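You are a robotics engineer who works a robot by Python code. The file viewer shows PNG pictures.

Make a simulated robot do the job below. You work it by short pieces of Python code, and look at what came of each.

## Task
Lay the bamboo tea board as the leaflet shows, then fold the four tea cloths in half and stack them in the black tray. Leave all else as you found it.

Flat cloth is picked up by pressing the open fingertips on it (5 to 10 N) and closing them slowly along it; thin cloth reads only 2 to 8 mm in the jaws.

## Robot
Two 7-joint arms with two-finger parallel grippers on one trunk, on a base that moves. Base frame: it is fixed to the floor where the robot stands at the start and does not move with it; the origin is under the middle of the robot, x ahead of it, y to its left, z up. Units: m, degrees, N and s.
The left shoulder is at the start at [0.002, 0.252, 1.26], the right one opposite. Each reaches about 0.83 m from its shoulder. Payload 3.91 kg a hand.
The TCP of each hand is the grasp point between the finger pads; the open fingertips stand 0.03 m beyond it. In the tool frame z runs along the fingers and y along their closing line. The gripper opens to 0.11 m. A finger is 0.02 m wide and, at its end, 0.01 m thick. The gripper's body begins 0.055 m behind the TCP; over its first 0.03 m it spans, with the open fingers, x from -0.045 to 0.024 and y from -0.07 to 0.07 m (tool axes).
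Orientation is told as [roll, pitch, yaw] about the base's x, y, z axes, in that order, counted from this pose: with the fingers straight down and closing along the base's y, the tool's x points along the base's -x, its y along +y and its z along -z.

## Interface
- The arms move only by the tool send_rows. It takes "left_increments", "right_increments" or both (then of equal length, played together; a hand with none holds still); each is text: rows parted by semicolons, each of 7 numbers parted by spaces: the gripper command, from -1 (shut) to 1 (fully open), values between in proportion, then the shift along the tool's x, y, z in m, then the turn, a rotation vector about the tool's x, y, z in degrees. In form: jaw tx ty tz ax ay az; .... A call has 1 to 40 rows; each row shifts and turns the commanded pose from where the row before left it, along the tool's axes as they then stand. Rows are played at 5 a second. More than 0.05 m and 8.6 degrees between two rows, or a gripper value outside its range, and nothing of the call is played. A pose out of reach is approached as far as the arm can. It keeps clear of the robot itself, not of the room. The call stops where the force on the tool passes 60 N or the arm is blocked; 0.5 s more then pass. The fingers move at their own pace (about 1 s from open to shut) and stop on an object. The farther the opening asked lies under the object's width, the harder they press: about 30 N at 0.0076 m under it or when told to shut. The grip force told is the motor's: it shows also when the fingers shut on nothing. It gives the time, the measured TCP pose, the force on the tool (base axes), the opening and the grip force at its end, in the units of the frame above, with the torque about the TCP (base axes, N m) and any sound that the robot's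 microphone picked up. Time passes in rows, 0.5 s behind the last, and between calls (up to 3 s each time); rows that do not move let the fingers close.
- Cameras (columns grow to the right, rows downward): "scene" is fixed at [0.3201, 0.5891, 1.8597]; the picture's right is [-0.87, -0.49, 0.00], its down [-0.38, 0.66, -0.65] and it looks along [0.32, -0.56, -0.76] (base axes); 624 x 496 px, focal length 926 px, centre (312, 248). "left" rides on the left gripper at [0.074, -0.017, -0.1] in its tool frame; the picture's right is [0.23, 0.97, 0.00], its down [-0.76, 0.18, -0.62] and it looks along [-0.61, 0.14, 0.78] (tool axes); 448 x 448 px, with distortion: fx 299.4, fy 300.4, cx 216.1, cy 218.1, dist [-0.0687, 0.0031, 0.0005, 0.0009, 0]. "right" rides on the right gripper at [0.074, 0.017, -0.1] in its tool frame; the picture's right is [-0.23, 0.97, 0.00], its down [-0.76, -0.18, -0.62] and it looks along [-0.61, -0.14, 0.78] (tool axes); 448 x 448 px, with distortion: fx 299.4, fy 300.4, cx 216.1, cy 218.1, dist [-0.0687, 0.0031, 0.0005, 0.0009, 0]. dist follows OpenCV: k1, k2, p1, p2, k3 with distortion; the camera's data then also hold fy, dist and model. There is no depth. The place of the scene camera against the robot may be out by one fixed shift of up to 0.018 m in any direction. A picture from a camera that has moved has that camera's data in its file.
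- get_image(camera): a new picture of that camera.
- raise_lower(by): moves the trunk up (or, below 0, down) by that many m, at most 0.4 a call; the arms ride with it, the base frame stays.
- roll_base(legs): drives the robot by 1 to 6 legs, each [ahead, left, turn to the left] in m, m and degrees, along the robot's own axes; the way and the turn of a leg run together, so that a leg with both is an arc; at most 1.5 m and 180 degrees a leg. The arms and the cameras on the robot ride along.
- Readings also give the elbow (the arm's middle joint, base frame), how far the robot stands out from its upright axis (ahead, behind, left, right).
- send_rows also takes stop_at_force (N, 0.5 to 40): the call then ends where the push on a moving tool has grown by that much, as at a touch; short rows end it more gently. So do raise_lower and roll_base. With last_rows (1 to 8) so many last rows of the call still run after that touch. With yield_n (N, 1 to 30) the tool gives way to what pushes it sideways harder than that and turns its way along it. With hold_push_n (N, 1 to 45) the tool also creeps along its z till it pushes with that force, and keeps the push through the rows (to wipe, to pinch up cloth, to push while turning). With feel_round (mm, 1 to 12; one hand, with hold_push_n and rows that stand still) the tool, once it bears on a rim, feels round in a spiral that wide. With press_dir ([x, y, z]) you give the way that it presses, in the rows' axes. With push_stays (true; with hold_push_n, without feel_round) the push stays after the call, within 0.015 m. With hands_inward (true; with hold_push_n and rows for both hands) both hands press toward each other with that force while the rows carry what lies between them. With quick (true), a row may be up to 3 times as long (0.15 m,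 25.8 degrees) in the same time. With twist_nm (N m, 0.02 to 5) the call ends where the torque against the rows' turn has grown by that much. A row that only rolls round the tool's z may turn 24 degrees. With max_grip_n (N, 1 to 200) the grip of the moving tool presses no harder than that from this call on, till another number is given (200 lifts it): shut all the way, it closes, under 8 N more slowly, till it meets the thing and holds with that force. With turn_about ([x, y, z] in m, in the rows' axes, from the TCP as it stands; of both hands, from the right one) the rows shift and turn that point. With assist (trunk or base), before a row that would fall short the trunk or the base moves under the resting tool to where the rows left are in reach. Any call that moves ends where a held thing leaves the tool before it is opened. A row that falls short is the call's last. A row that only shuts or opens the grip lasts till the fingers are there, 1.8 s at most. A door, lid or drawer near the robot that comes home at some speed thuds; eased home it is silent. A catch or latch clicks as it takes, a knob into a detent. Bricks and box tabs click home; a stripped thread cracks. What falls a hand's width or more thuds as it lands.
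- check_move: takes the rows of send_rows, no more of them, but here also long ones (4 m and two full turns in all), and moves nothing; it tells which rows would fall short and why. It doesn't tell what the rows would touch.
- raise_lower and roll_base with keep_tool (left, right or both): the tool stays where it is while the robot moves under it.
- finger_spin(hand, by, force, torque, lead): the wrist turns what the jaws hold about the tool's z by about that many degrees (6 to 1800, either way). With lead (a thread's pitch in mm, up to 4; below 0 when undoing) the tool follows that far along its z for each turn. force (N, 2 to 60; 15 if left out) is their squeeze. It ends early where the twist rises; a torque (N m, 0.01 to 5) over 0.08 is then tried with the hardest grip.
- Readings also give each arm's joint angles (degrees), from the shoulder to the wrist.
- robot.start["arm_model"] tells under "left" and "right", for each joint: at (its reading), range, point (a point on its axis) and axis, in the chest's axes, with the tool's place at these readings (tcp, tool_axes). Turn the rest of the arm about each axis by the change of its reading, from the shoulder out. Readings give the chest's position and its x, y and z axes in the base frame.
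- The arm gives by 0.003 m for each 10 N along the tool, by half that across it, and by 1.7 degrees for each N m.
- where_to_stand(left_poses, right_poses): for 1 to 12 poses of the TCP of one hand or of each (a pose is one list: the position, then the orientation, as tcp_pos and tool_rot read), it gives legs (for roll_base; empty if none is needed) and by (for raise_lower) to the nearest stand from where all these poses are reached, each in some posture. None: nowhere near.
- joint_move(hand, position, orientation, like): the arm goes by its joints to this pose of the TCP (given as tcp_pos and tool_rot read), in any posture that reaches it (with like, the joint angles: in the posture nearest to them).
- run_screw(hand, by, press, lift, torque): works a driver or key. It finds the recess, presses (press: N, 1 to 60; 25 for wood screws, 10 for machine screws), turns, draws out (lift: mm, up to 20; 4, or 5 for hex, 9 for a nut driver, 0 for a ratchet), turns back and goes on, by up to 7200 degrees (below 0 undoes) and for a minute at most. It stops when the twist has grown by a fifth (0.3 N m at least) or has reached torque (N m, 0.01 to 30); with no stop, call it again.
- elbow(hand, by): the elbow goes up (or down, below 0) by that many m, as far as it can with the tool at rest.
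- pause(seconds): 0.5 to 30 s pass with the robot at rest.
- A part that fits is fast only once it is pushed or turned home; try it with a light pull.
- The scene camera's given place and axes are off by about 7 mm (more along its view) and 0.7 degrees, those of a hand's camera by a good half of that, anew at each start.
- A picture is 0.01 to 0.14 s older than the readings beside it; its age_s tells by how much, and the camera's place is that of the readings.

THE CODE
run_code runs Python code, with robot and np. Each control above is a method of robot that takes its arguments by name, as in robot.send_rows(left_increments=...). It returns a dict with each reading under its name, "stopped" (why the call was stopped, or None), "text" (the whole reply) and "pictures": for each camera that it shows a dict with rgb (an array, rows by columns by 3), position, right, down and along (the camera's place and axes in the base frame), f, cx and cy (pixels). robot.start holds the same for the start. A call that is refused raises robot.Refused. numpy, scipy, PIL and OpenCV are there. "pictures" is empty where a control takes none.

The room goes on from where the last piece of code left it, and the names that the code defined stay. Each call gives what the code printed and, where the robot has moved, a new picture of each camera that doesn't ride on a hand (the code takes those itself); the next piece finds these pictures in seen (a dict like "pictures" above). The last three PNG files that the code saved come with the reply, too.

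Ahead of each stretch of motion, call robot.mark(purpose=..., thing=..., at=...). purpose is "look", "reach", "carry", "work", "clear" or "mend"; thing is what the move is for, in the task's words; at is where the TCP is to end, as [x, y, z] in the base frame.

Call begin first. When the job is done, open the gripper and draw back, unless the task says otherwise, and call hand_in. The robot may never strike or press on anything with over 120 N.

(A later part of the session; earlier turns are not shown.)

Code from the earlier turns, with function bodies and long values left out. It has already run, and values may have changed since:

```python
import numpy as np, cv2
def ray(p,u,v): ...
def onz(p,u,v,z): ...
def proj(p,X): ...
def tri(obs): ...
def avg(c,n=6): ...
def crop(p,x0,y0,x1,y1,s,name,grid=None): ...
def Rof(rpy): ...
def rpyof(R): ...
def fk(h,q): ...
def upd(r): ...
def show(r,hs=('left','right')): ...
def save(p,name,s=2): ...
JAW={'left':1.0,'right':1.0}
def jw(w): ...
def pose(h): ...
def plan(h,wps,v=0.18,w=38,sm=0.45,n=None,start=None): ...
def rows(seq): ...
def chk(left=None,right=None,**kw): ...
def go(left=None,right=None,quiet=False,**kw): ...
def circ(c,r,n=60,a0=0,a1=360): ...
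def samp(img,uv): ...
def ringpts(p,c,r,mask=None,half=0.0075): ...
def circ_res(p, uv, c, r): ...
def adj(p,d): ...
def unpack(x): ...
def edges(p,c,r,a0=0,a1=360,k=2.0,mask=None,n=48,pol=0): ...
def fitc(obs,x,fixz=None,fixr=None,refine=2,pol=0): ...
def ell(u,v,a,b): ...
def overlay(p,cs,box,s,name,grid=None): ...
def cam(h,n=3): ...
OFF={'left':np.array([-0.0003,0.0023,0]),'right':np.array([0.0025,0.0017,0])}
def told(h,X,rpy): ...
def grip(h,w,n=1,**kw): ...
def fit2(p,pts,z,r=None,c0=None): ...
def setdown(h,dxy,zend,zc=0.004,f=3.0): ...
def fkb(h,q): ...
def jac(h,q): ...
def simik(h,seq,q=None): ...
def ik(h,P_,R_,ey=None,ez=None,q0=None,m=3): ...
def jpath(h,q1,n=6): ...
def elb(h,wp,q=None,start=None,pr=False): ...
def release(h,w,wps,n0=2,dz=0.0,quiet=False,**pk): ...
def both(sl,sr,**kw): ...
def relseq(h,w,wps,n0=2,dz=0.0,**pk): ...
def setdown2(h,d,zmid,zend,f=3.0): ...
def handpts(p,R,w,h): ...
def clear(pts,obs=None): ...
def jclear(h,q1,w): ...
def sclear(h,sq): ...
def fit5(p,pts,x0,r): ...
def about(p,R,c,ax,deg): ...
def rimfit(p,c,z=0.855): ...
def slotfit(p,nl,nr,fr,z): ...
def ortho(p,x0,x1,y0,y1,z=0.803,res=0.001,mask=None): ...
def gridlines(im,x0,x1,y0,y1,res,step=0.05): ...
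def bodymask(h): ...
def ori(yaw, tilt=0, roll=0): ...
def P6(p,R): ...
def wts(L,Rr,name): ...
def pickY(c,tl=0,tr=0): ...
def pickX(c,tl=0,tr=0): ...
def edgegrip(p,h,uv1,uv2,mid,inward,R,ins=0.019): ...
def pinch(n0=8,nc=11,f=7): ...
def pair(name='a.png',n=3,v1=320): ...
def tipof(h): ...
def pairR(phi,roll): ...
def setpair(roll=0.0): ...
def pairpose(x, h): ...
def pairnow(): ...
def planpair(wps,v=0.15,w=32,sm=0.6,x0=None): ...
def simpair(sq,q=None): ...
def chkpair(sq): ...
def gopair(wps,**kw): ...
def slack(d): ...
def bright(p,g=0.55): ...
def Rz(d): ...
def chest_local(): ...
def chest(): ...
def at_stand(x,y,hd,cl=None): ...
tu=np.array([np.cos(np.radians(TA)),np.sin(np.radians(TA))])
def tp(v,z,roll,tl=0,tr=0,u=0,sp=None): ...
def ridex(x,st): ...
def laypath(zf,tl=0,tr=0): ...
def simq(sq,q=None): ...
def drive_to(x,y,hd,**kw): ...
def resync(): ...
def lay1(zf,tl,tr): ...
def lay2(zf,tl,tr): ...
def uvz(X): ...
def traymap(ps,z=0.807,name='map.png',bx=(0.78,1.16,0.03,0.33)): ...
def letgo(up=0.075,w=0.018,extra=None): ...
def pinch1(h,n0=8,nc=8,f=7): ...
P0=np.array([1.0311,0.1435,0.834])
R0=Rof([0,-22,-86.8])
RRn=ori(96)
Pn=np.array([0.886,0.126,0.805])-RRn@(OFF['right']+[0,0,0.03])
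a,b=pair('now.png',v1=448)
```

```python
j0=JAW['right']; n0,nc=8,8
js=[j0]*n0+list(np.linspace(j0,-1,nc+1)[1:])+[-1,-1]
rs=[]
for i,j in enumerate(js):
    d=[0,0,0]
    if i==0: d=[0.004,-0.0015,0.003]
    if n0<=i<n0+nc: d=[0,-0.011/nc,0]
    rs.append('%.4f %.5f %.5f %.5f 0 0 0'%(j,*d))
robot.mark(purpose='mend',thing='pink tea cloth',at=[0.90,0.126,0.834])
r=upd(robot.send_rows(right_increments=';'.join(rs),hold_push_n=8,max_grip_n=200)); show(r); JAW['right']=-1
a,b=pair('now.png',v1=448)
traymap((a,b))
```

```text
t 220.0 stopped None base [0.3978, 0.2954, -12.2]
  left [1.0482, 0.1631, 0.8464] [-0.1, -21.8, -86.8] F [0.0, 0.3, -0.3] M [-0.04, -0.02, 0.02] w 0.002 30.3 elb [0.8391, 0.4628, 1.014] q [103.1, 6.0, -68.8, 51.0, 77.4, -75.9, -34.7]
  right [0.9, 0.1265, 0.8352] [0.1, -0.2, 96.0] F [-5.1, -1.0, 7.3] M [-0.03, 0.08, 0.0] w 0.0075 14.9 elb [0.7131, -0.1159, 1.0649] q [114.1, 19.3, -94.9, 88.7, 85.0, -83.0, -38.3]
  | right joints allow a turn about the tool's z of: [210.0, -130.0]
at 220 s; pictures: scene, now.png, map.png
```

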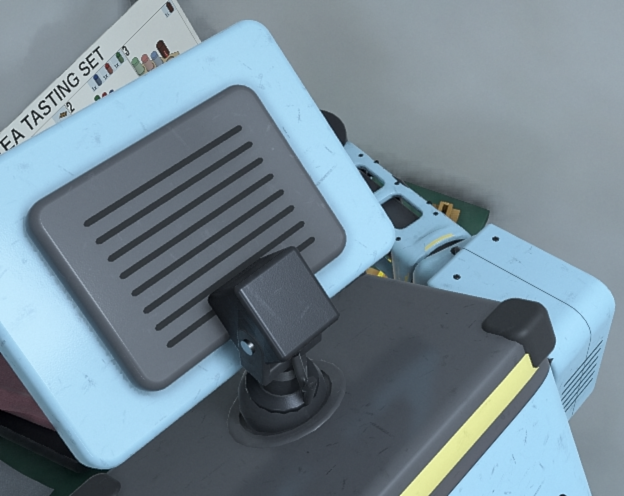

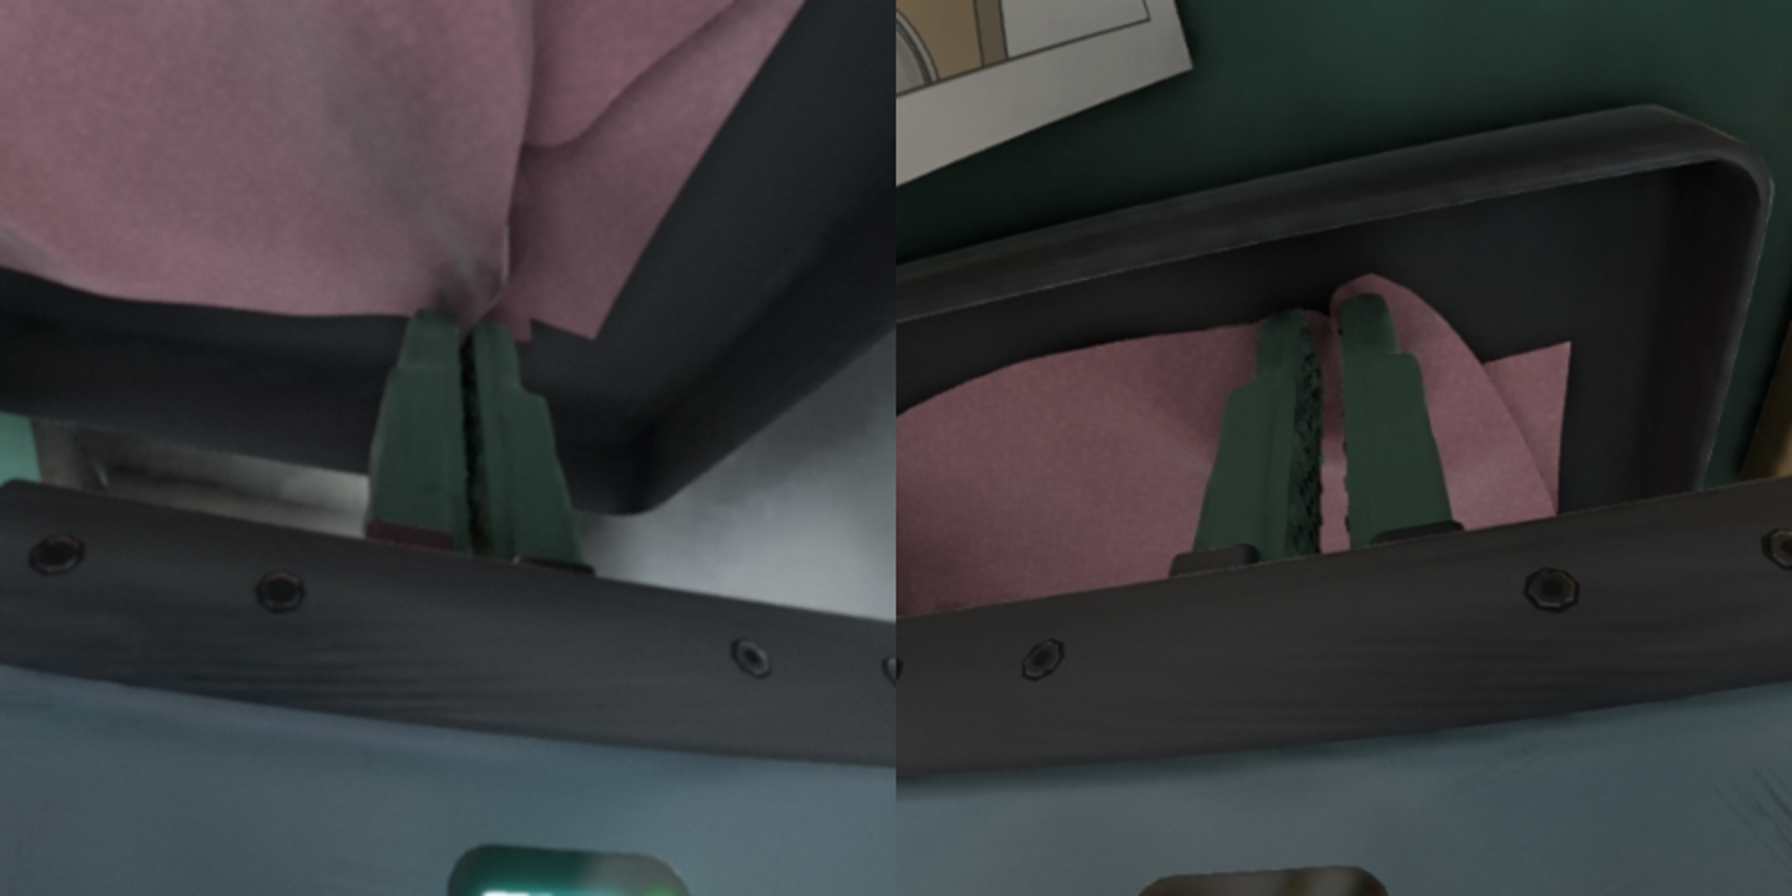

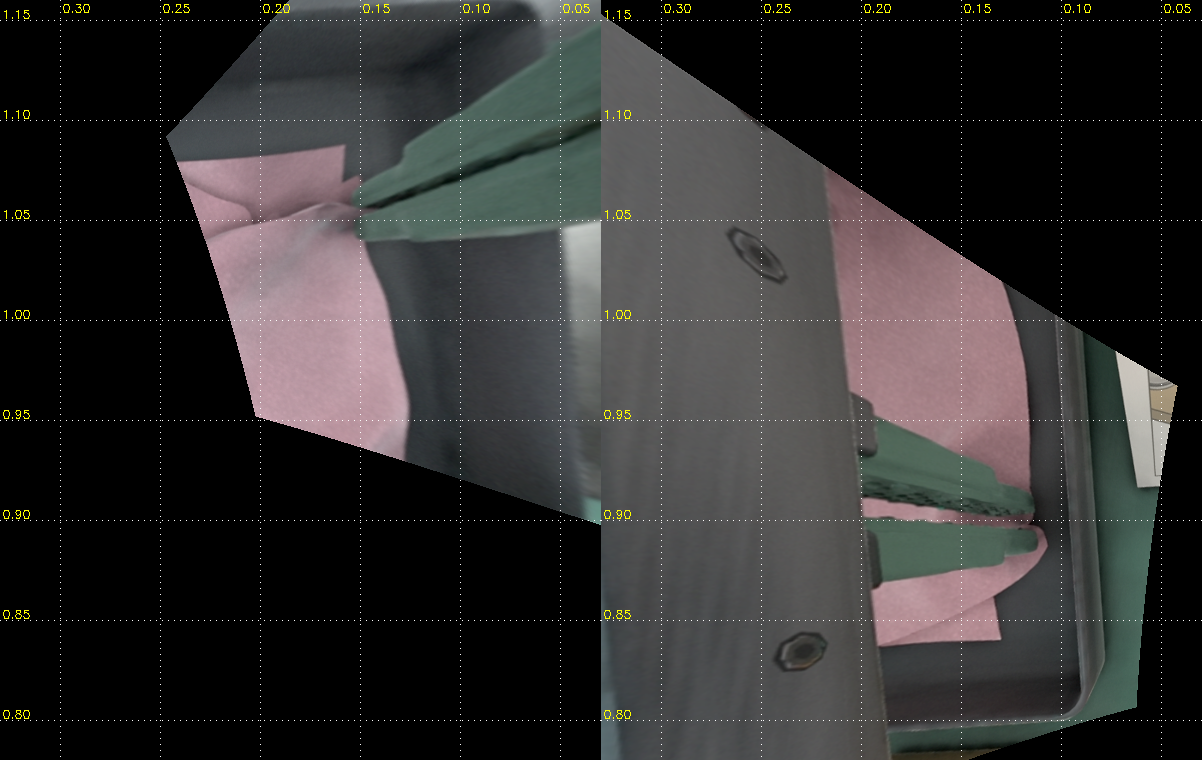

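```python
RLc=pose('left')[1]; RRc=ori(96)
def Lc(x,y,z): return np.array([x,y,z])-RLc@[0.009,0,0.03]
def Rc(x,y,z): return np.array([x,y+0.002,z+0.03])
pl,_=pose('left'); pr,Rr_=pose('right')
wl=[(Lc(1.041,0.178,0.862),RLc,None,0.07),(Lc(1.031,0.224,0.905),RLc,None,0.08),(Lc(1.026,0.264,0.914),RLc,None,0.08)]
wr=[(Rc(0.890,0.150,0.860),RRc,None,0.08),(Rc(0.878,0.205,0.905),RRc,None,0.09),(Rc(0.872,0.248,0.914),RRc,None,0.085)]
n=max(len(plan('left',wl)),len(plan('right',wr)))-1
sl=[(pl,RLc,-1)]*2+plan('left',wl,n=n)
sr=[(pr,Rr_,-1),(pr+[0,0,0.001],Rr_,-1)]+plan('right',wr,n=n,start=(pr+[0,0,0.002],Rr_))
print([round(float(np.linalg.norm((l[0]+l[1]@[0.009,0,0.03])-(r_[0]+r_[1]@[0,0,0.03]))),3) for l,r_ in zip(sl,sr)])
print(chkpair({'left':sl,'right':sr}))
robot.mark(purpose='mend',thing='pink tea cloth',at=[float(x) for x in wr[-1][0]])
r=both(sl,sr)
a,b=pair('now.png',v1=448)
traymap((a,b))
```

```text
[0.152, 0.152, 0.152, 0.152, 0.152, 0.153, 0.153, 0.153, 0.153, 0.153, 0.154, 0.154, 0.154, 0.154, 0.155, 0.155]
every row is in reach
t 223.5 stopped None base [0.3978, 0.2954, -12.2]
  left [1.0261, 0.2663, 0.9446] [-0.2, -21.8, -86.8] F [-0.1, 0.2, -0.5] M [-0.04, -0.03, 0.01] w 0.002 30.2 elb [0.847, 0.578, 1.042] q [106.8, 25.8, -64.4, 78.1, 83.9, -87.0, -26.2]
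  right [0.8732, 0.2495, 0.9406] [-0.3, 0.2, 95.9] F [-0.2, -0.4, 0.3] M [0.05, -0.02, 0.01] w 0.002 30.0 elb [0.744, -0.0299, 1.117] q [122.7, 3.7, -88.2, 86.7, 92.5, -92.2, -25.0]
  | left joints allow a turn about the tool's z of: [140.0, -200.0]
  | right joints allow a turn about the tool's z of: [200.0, -140.0]
at 224 s; pictures: scene, now.png, map.png
```

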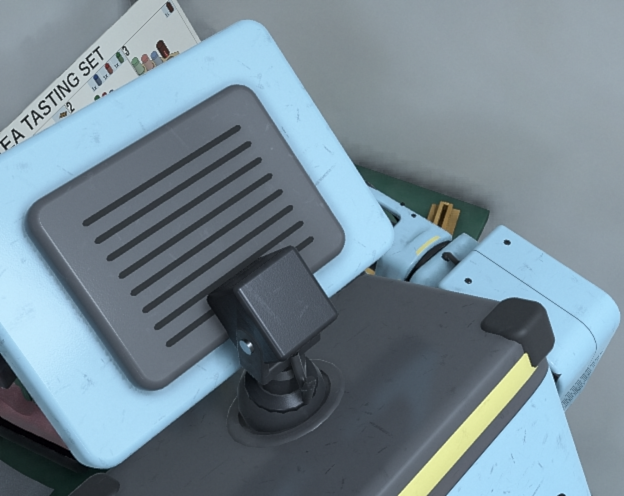

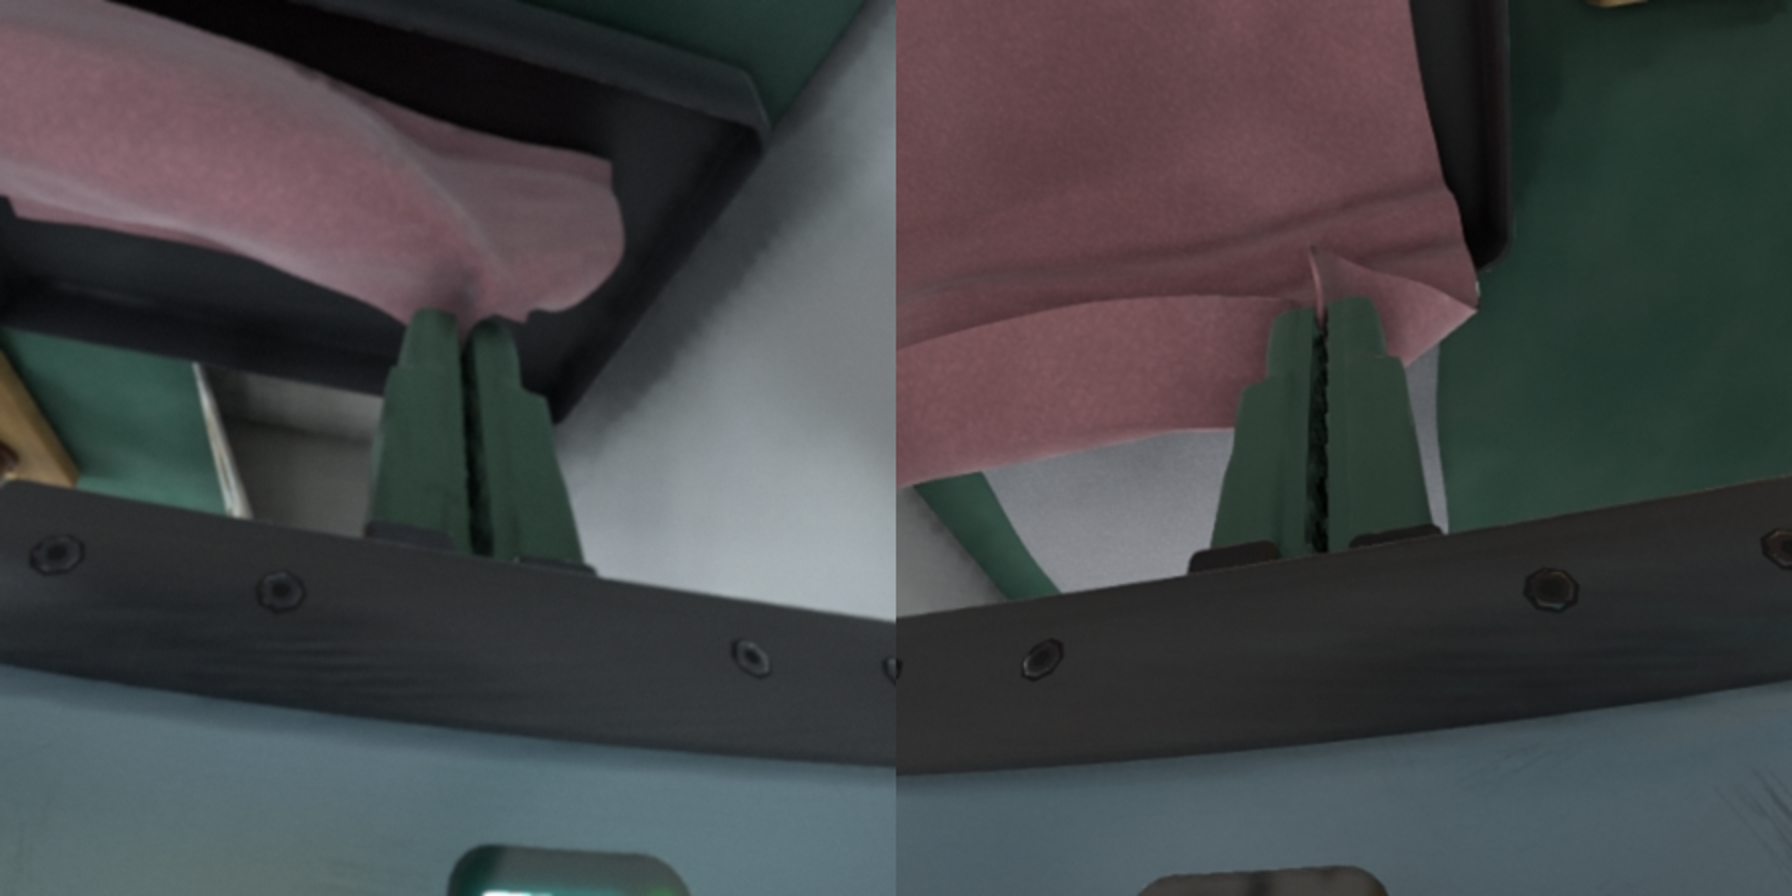

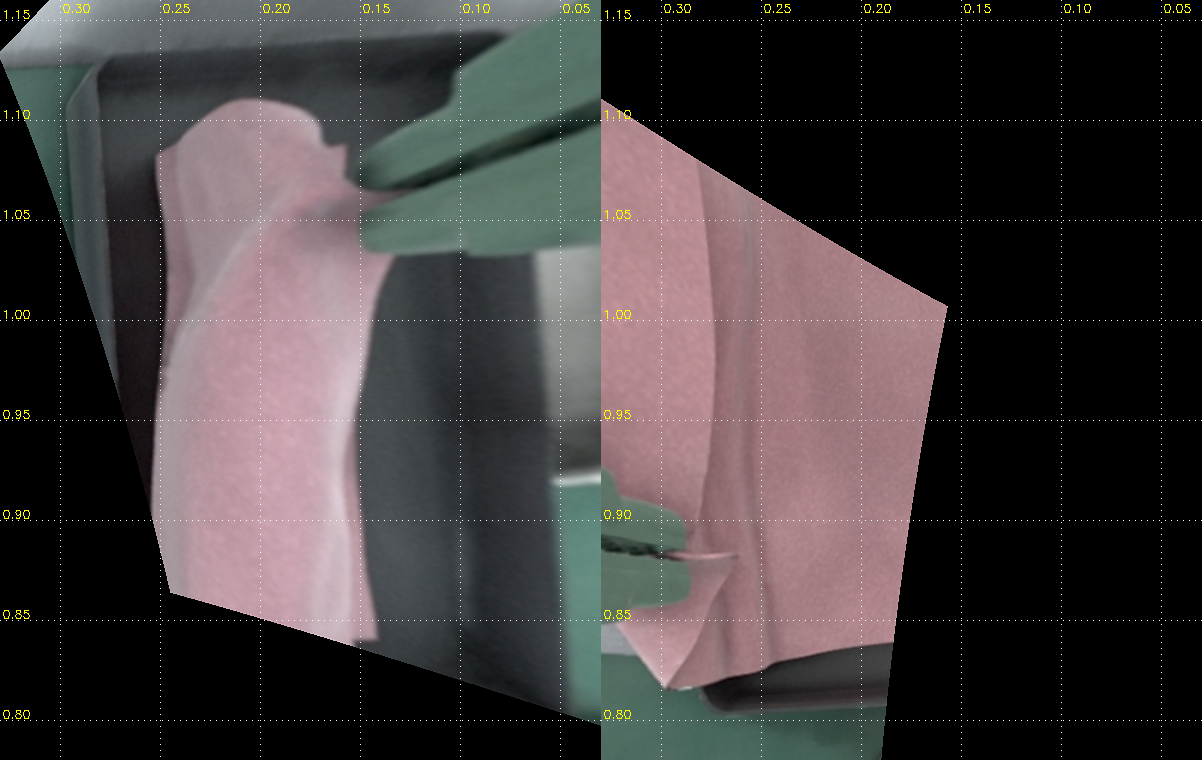

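```python
wl=[(Lc(1.029,0.220,0.895),RLc,None,0.08),(Lc(1.032,0.182,0.855),RLc,None,0.07),(Lc(1.034,0.166,0.818),RLc,None,0.05)]
wr=[(Rc(0.875,0.200,0.895),RRc,None,0.08),(Rc(0.877,0.161,0.855),RRc,None,0.07),(Rc(0.878,0.145,0.818),RRc,None,0.05)]
robot.mark(purpose='mend',thing='pink tea cloth',at=[float(x) for x in wr[-1][0]])
r=go(left=wl,right=wr)
a,b=pair('now.png',v1=448)
traymap((a,b))
```

```text
t 226.9 stopped None base [0.3978, 0.2954, -12.2]
  left [1.0345, 0.1694, 0.8492] [-0.1, -22.0, -86.6] F [-0.4, 0.3, -0.3] M [-0.06, -0.01, 0.03] w 0.002 29.9 elb [0.841, 0.484, 1.009] q [102.3, 9.5, -69.5, 58.8, 77.2, -76.2, -30.2]
  right [0.8775, 0.1476, 0.8477] [-0.1, -0.2, 96.0] F [0.4, 0.4, 0.5] M [-0.04, 0.01, 0.01] w 0.0019 30.3 elb [0.7149, -0.1141, 1.0709] q [115.3, 18.9, -94.6, 94.4, 85.2, -84.0, -32.3]
  | left joints allow a turn about the tool's z of: [140.0, -230.0]
  | right joints allow a turn about the tool's z of: [200.0, -140.0]
at 227 s; pictures: scene, now.png, map.png
```

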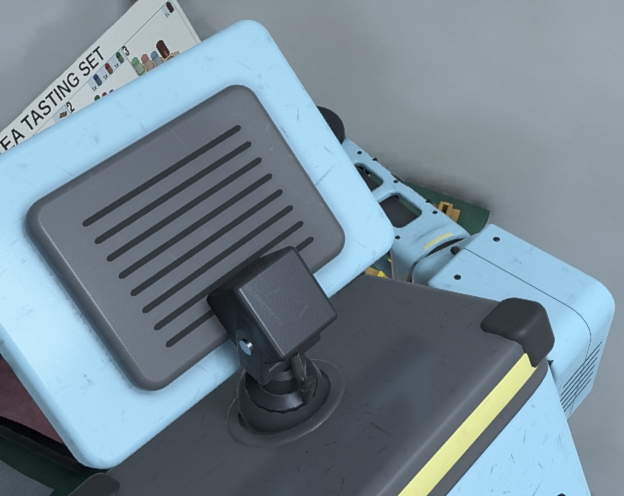

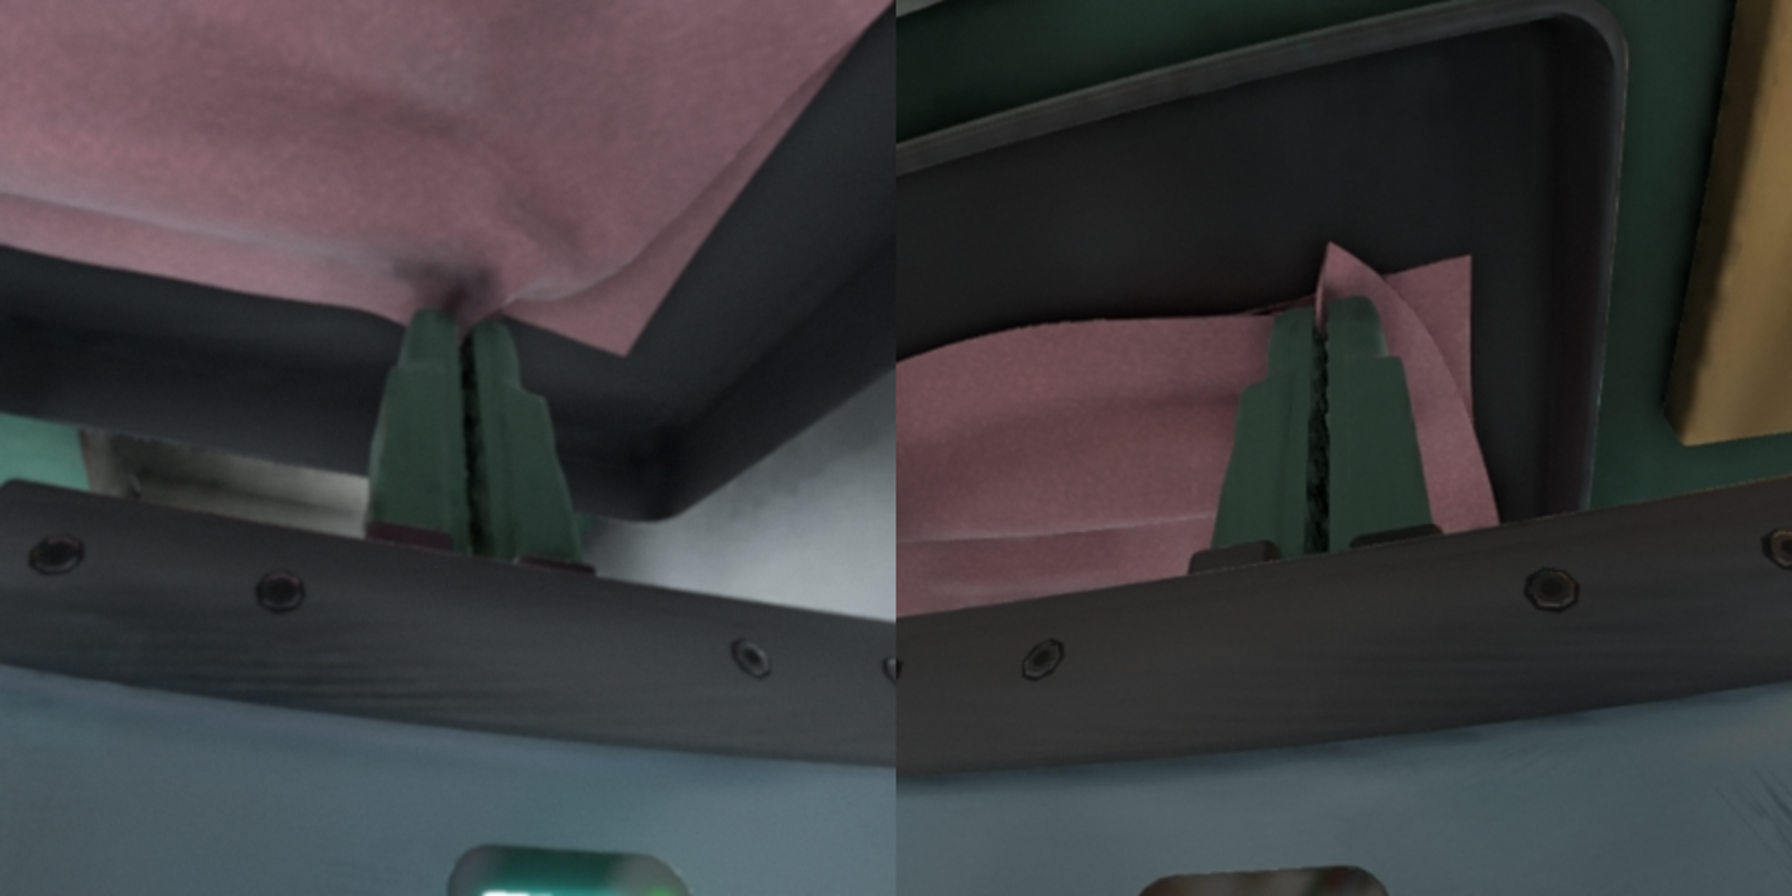

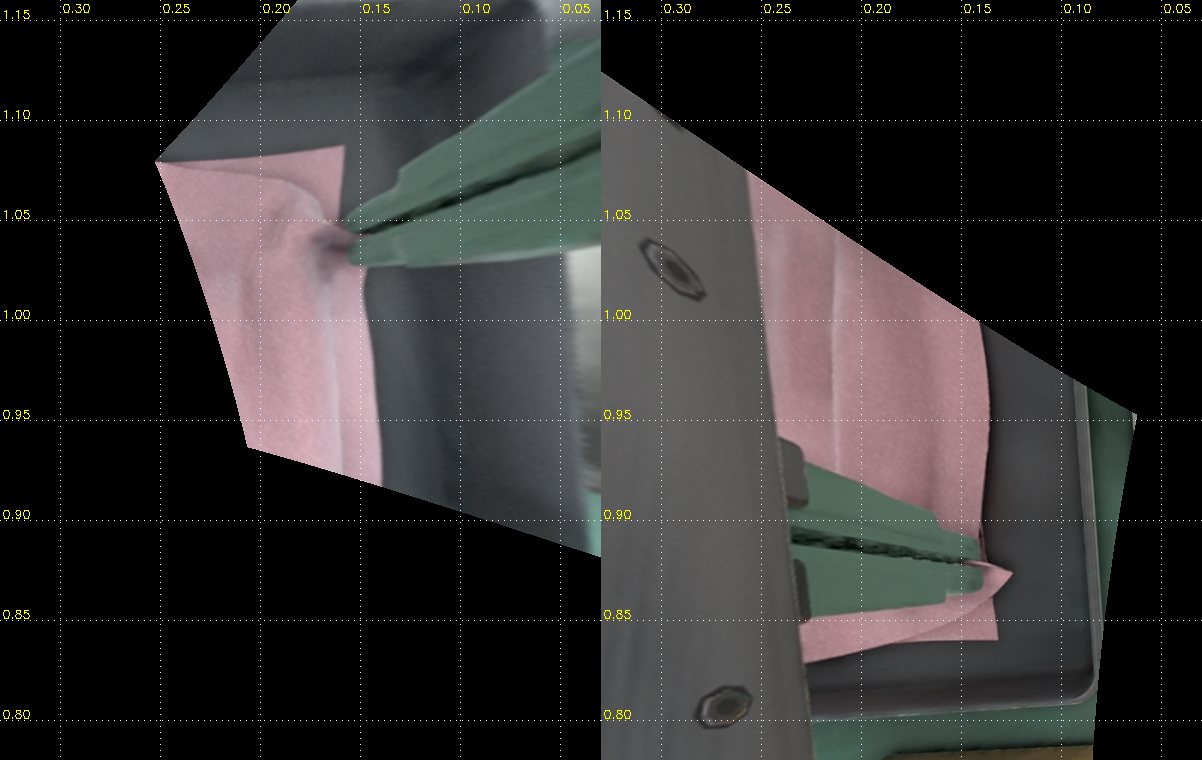

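```python
sq={}
W={'left':0.034,'right':0.032}; out={'left':tu,'right':-tu}
for h,dz in(('left',-0.008),('right',-0.007)):
    p,R=pose(h); s=[(p,R,-1)]
    p1=p+[0,-0.003 if h=='left' else -0.001,dz]
    s+=[(p+(p1-p)*k/2,R,-1) for k in(1,2)]+[(p1,R,-1)]*4
    for w in np.linspace(0.012,W[h],6): s.append((p1+np.r_[out[h],0]*(w-0.002)/2,R,jw(w)))
    s.append(s[-1]); sq[h]=s
robot.mark(purpose='mend',thing='pink tea cloth',at=[float(x) for x in sq['right'][-1][0]])
r=both(sq['left'],sq['right'],hold_push_n=3.5)
a,b=pair('now.png',v1=448)
traymap((a,b))
```

```text
t 230.0 stopped None base [0.3978, 0.2954, -12.2]
  left [1.0498, 0.1641, 0.8355] [-0.2, -22.2, -86.6] F [-2.5, 0.4, 3.6] M [-0.05, 0.0, -0.01] w 0.0342 0.0 elb [0.8379, 0.4629, 1.0089] q [102.3, 5.9, -68.9, 50.2, 77.3, -74.6, -35.5]
  right [0.8633, 0.146, 0.8362] [-0.4, -0.1, 96.0] F [2.6, -0.1, 3.2] M [0.05, -0.1, -0.02] w 0.0321 0.8 elb [0.711, -0.121, 1.0641] q [114.0, 20.2, -95.3, 97.7, 83.3, -83.3, -30.0]
  | left joints allow a turn about the tool's z of: [130.0, -210.0]
  | right joints allow a turn about the tool's z of: [200.0, -140.0]
at 230 s; pictures: scene, now.png, map.png
```

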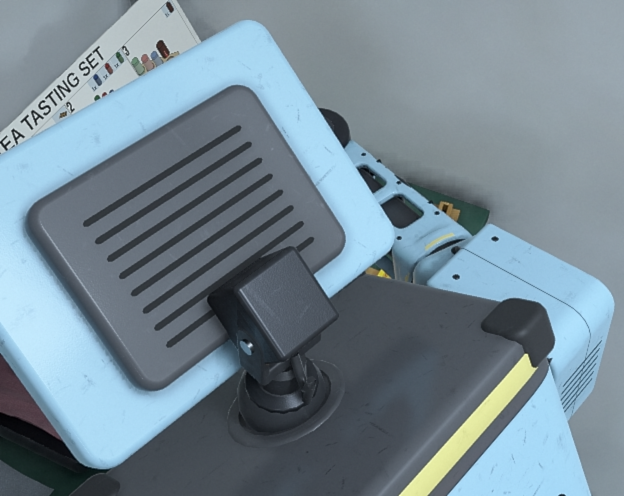

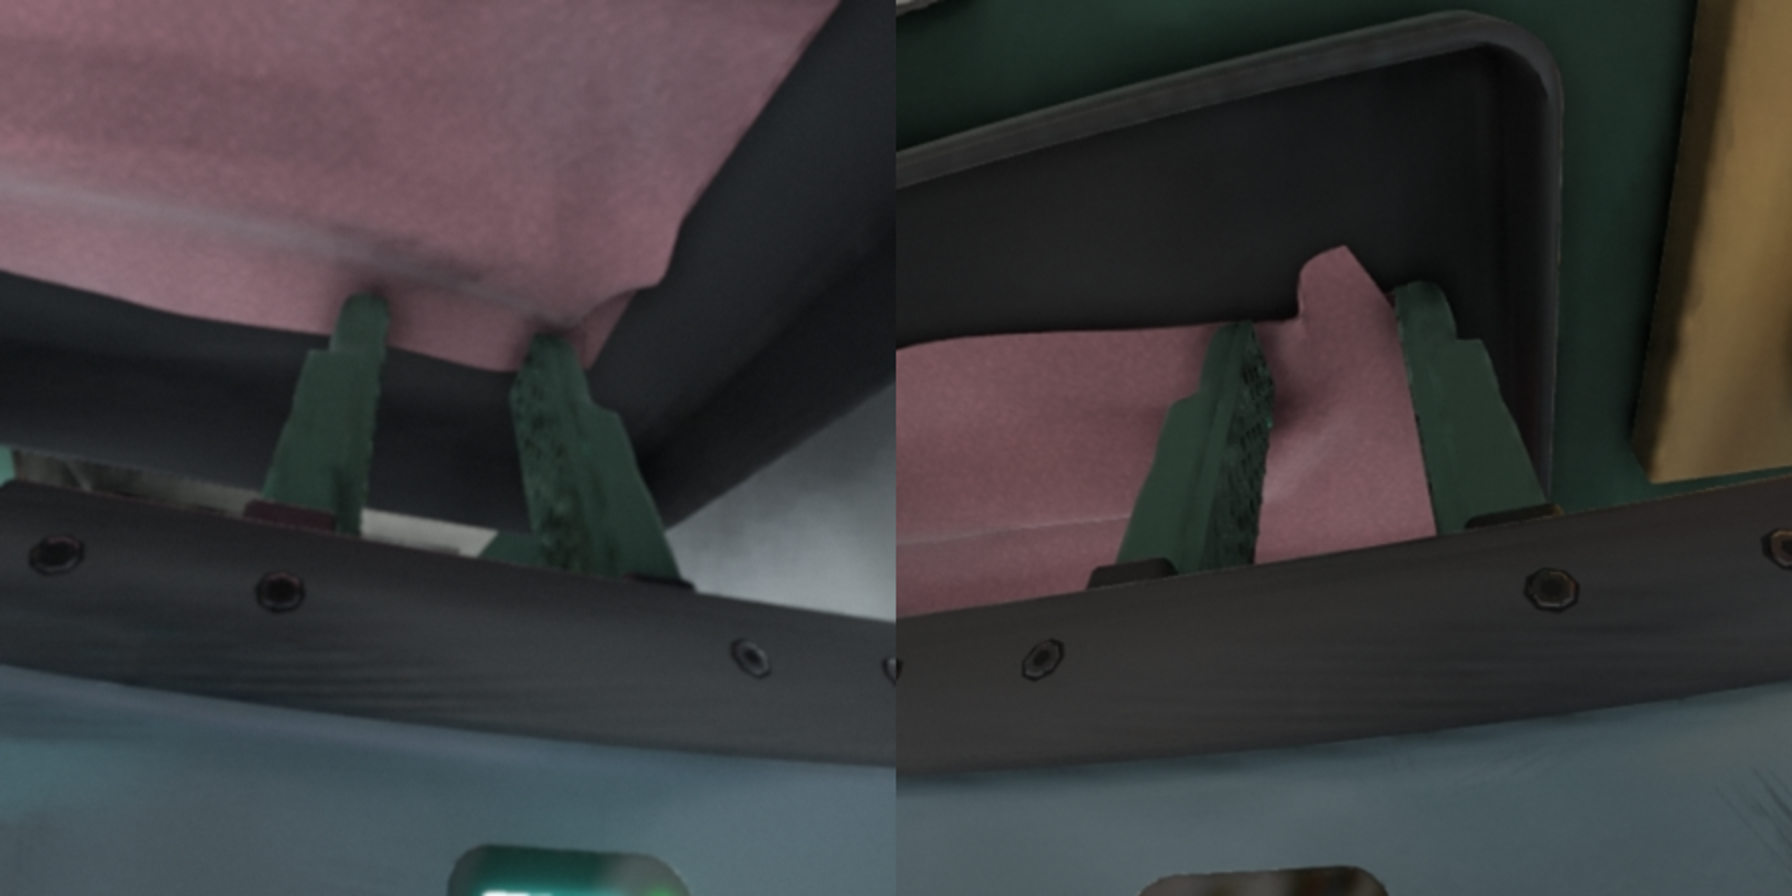

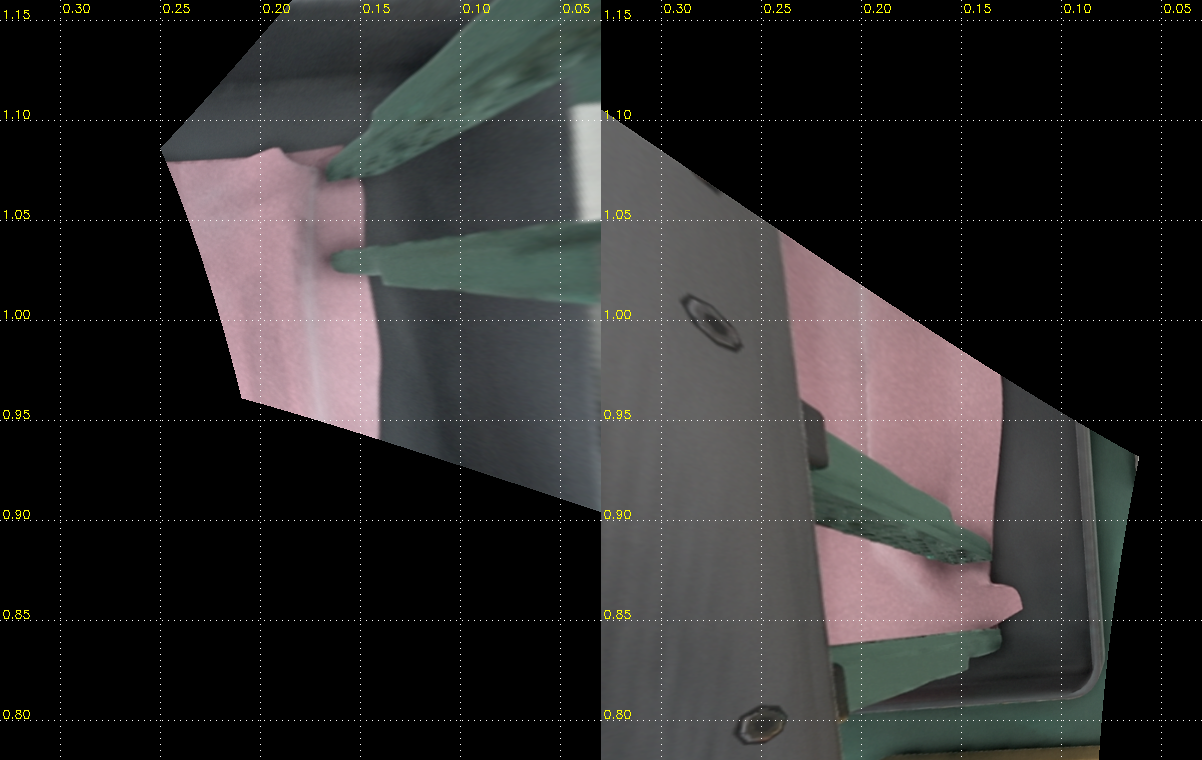

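```python
cg=np.array([0.945,0.43])
def seqs(wl,wr,**pk):
    n=max(len(plan('left',wl,**pk)),len(plan('right',wr,**pk)))-1
    return {'left':plan('left',wl,n=n,**pk),'right':plan('right',wr,n=n,**pk)}
pl,Rl=pose('left'); pr,Rr_=pose('right')
for yl in (0,180):
 for tl,tr in((0,0),(10,10),(14,20)):
    RL=ori(yl,tl if yl==0 else -tl); RR=ori(0,tr)
    Lg=np.array([1.051,0.43,0.80])-RL[:,2]*0.03; Rg=np.array([0.839,0.43,0.80])-RR[:,2]*0.03
    wl=[(pl+[0,0.01,0.05],Rl,None),(Lg+[0,0,0.1],RL,0.035),(Lg,RL,None)]
    wr=[(pr+[0,0,0.05],Rr_,None),(Rg+[0,0,0.1],RR,0.035),(Rg,RR,None)]
    sq=seqs(wl,wr); print(yl,tl,tr,simq(sq),chkpair(sq).replace('\n',' ')[:200])
```

```text
0 0 0  l z1.009 err0.000 j2 6 j4 50..78 j6 -102/-94 j7 49 | r z1.010 err0.132 j2 -22 j4 61..99 j6 -97/-95 j7 84 | right hand would fall short: row 14, 15, 16 (row 14: the arm would meet the robot's body; short by 0.02 m and 7.0 degrees; no clear posture reaches the last pose from here; it does with the base 0.071
0 10 10  l z1.001 err0.000 j2 6 j4 50..89 j6 -97/-89 j7 54 | r z0.977 err0.057 j2 -23 j4 70..99 j6 -111/-69 j7 92 | right hand would fall short: row 14, 15, 16 (row 14: the arm would meet the robot's body; short by 0.007 m and 2.0 degrees; no clear posture reaches the last pose from here; it does with the base 0.07
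0 14 20  l z0.998 err0.000 j2 6 j4 50..93 j6 -96/-87 j7 56 | r z1.039 err0.000 j2 -23 j4 78..100 j6 -90/-85 j7 92 | right hand would fall short: row 15, 16 (row 15: the arm would meet the robot's body; short by 0.018 m and 6.0 degrees; no clear posture reaches the last pose from here; it does with the base 0.071 m 
180 0 0  l z1.009 err0.000 j2 6 j4 50..77 j6 -100/-90 j7 -131 | r z1.010 err0.132 j2 -22 j4 61..99 j6 -97/-95 j7 84 | right hand would fall short: row 14, 15, 16 (row 14: the arm would meet the robot's body; short by 0.02 m and 7.0 degrees; no clear posture reaches the last pose from here; it does with the base 0.071
180 10 10  l z1.009 err0.000 j2 6 j4 50..88 j6 -94/-83 j7 -124 | r z0.977 err0.057 j2 -23 j4 70..99 j6 -111/-69 j7 92 | right hand would fall short: row 14, 15, 16 (row 14: the arm would meet the robot's body; short by 0.007 m and 2.0 degrees; no clear posture reaches the last pose from here; it does with the base 0.07
180 14 20  l z1.009 err0.000 j2 6 j4 50..93 j6 -92/-80 j7 -121 | r z1.039 err0.000 j2 -23 j4 78..100 j6 -90/-85 j7 92 | right hand would fall short: row 15, 16 (row 15: the arm would meet the robot's body; short by 0.018 m and 6.0 degrees; no clear posture reaches the last pose from here; it does with the base 0.071 m
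at 230 s; pictures: scene
```

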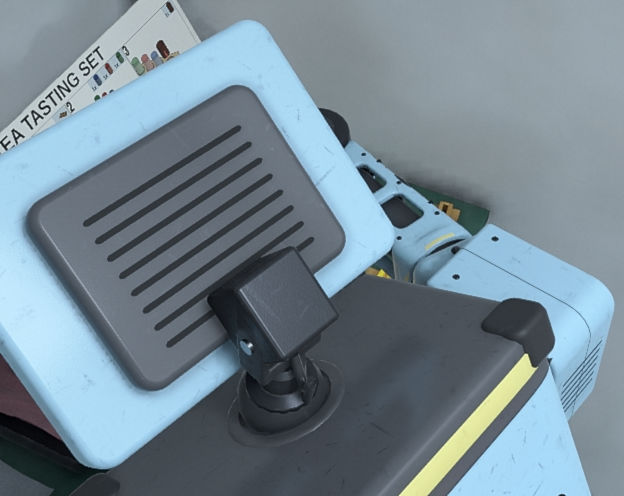

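```python
RLg=ori(-90,-14); RRg=ori(90,0)
Lg=np.array([0.945,0.539,0.803])-RLg[:,2]*0.03; Rg=np.array([0.945,0.324,0.83])
wl1=[(pl-Rl[:,2]*0.025,Rl,None,0.08),([1.03,0.25,0.92],ori(-88,12),0.036),([1.005,0.345,0.95],ori(-89,5),0.036)]
wr1=[(pr+[0,0,0.025],Rr_,None,0.08),([0.868,0.16,0.92],ori(94),0.036),([0.885,0.185,0.945],ori(93),0.036)]
wl2=[(Lg+[0,0,0.095],RLg,0.036)]; wr2=[(Rg+[0,0,0.095],RRg,0.036)]
sq=seqs(wl1+wl2+[(Lg,RLg,None)],wr1+wr2+[(Rg,RRg,None)]); print(simq(sq),chkpair(sq))
print([round(float(np.linalg.norm(l[0]-r_[0])),3) for l,r_ in zip(sq['left'],sq['right'])])
```

```text
l z1.009 err0.000 j2 6 j4 50..108 j6 -109/-100 j7 -36 | r z1.059 err0.000 j2 -18 j4 48..98 j6 -92/-83 j7 -36 | right hand would fall short: row 14 (row 14: the arm would meet the robot's body; short by 0.017 m and 0.0 degrees; no clear posture reaches the last pose from here; it does with the base 0.1 m ahead and 0.0 to the left; it does with the tool turned by [0.0, -30.0, 0.0] degrees about the base axes; with assist the robot looks for a place from which the rows are in reach)
[0.187, 0.187, 0.188, 0.187, 0.185, 0.184, 0.181, 0.177, 0.171, 0.166, 0.162, 0.161, 0.166, 0.181, 0.198, 0.208, 0.208, 0.208, 0.208]
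at 230 s; pictures: scene
```

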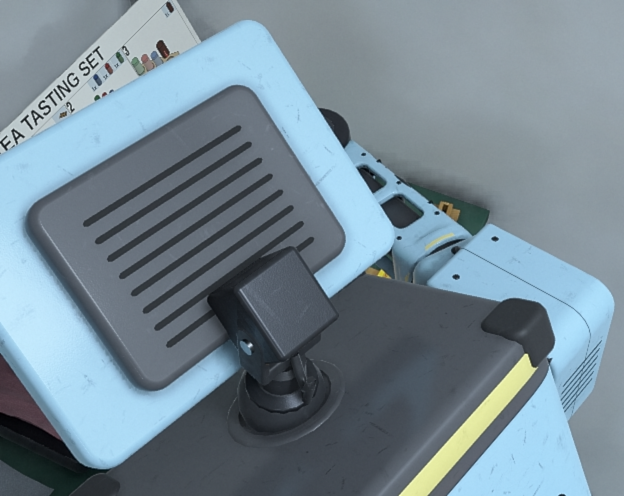

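```python
for tr in (6,10,14,18):
  for hz in (0.095,0.14):
    RRg=ori(90,tr); Rg=np.array([0.945,0.328,0.802])-RRg[:,2]*0.03
    wr2=[(Rg+[0,0,hz],RRg,0.036)]
    sq=seqs(wl1+wl2+[(Lg,RLg,None)],wr1+wr2+[(Rg,RRg,None)]); print(tr,hz,simq(sq),chkpair(sq)[:150])
```

```text
6 0.095  l z1.009 err0.000 j2 6 j4 50..108 j6 -109/-100 j7 -36 | r z1.054 err0.000 j2 -14 j4 52..98 j6 -91/-80 j7 -36 | every row is in reach
6 0.14  l z1.009 err0.000 j2 6 j4 50..108 j6 -109/-100 j7 -36 | r z1.054 err0.000 j2 -14 j4 52..98 j6 -92/-79 j7 -36 | every row is in reach
10 0.095  l z1.009 err0.000 j2 6 j4 50..108 j6 -109/-100 j7 -36 | r z1.048 err0.000 j2 -11 j4 55..98 j6 -91/-77 j7 -36 | every row is in reach
10 0.14  l z1.009 err0.000 j2 6 j4 50..108 j6 -109/-100 j7 -36 | r z1.049 err0.000 j2 -11 j4 55..98 j6 -92/-77 j7 -36 | every row is in reach
14 0.095  l z1.009 err0.000 j2 6 j4 50..108 j6 -109/-100 j7 -36 | r z1.042 err0.000 j2 -8 j4 58..98 j6 -91/-75 j7 -37 | every row is in reach
14 0.14  l z1.009 err0.000 j2 6 j4 50..108 j6 -109/-100 j7 -36 | r z1.042 err0.000 j2 -8 j4 58..98 j6 -91/-75 j7 -37 | every row is in reach
18 0.095  l z1.009 err0.000 j2 6 j4 50..108 j6 -109/-100 j7 -36 | r z1.034 err0.000 j2 -6 j4 60..98 j6 -91/-72 j7 -38 | every row is in reach
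18 0.14  l z1.009 err0.000 j2 6 j4 50..108 j6 -109/-100 j7 -36 | r z1.035 err0.000 j2 -6 j4 60..98 j6 -91/-72 j7 -38 | every row is in reach
at 230 s; pictures: scene
```

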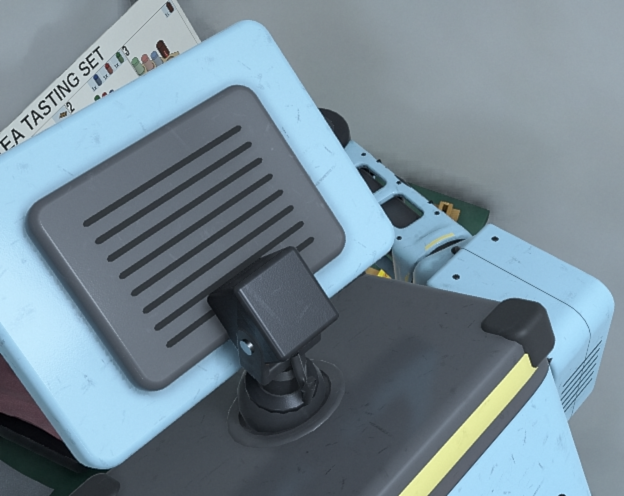

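```python
RRg=ori(90,8); Rg=np.array([0.945,0.328,0.802])-RRg[:,2]*0.03
robot.mark(purpose='clear',thing='pink tea cloth',at=[1.005,0.345,0.95])
r=go(left=wl1,right=wr1)
a,b=pair('now.png',v1=448)
traymap((a,b))
```

```text
t 232.4 stopped None base [0.3978, 0.2954, -12.2]
  left [1.0053, 0.3444, 0.949] [0.0, -5.0, -89.1] F [0.0, 0.0, -0.3] M [0.02, 0.0, -0.01] w 0.0343 0.0 elb [0.8429, 0.612, 1.062] q [110.4, 32.1, -68.8, 85.5, 82.7, -100.9, -25.8]
  right [0.8848, 0.1848, 0.9438] [0.4, 0.1, 93.3] F [-0.3, -0.5, 0.4] M [0.06, -0.05, -0.01] w 0.035 0.1 elb [0.7299, -0.0809, 1.116] q [122.6, 12.7, -87.7, 89.9, 93.0, -93.2, -28.1]
  | left joints allow a turn about the tool's z of: [140.0, -200.0]
  | right joints allow a turn about the tool's z of: [200.0, -140.0]
at 232 s; pictures: scene, now.png, map.png
```

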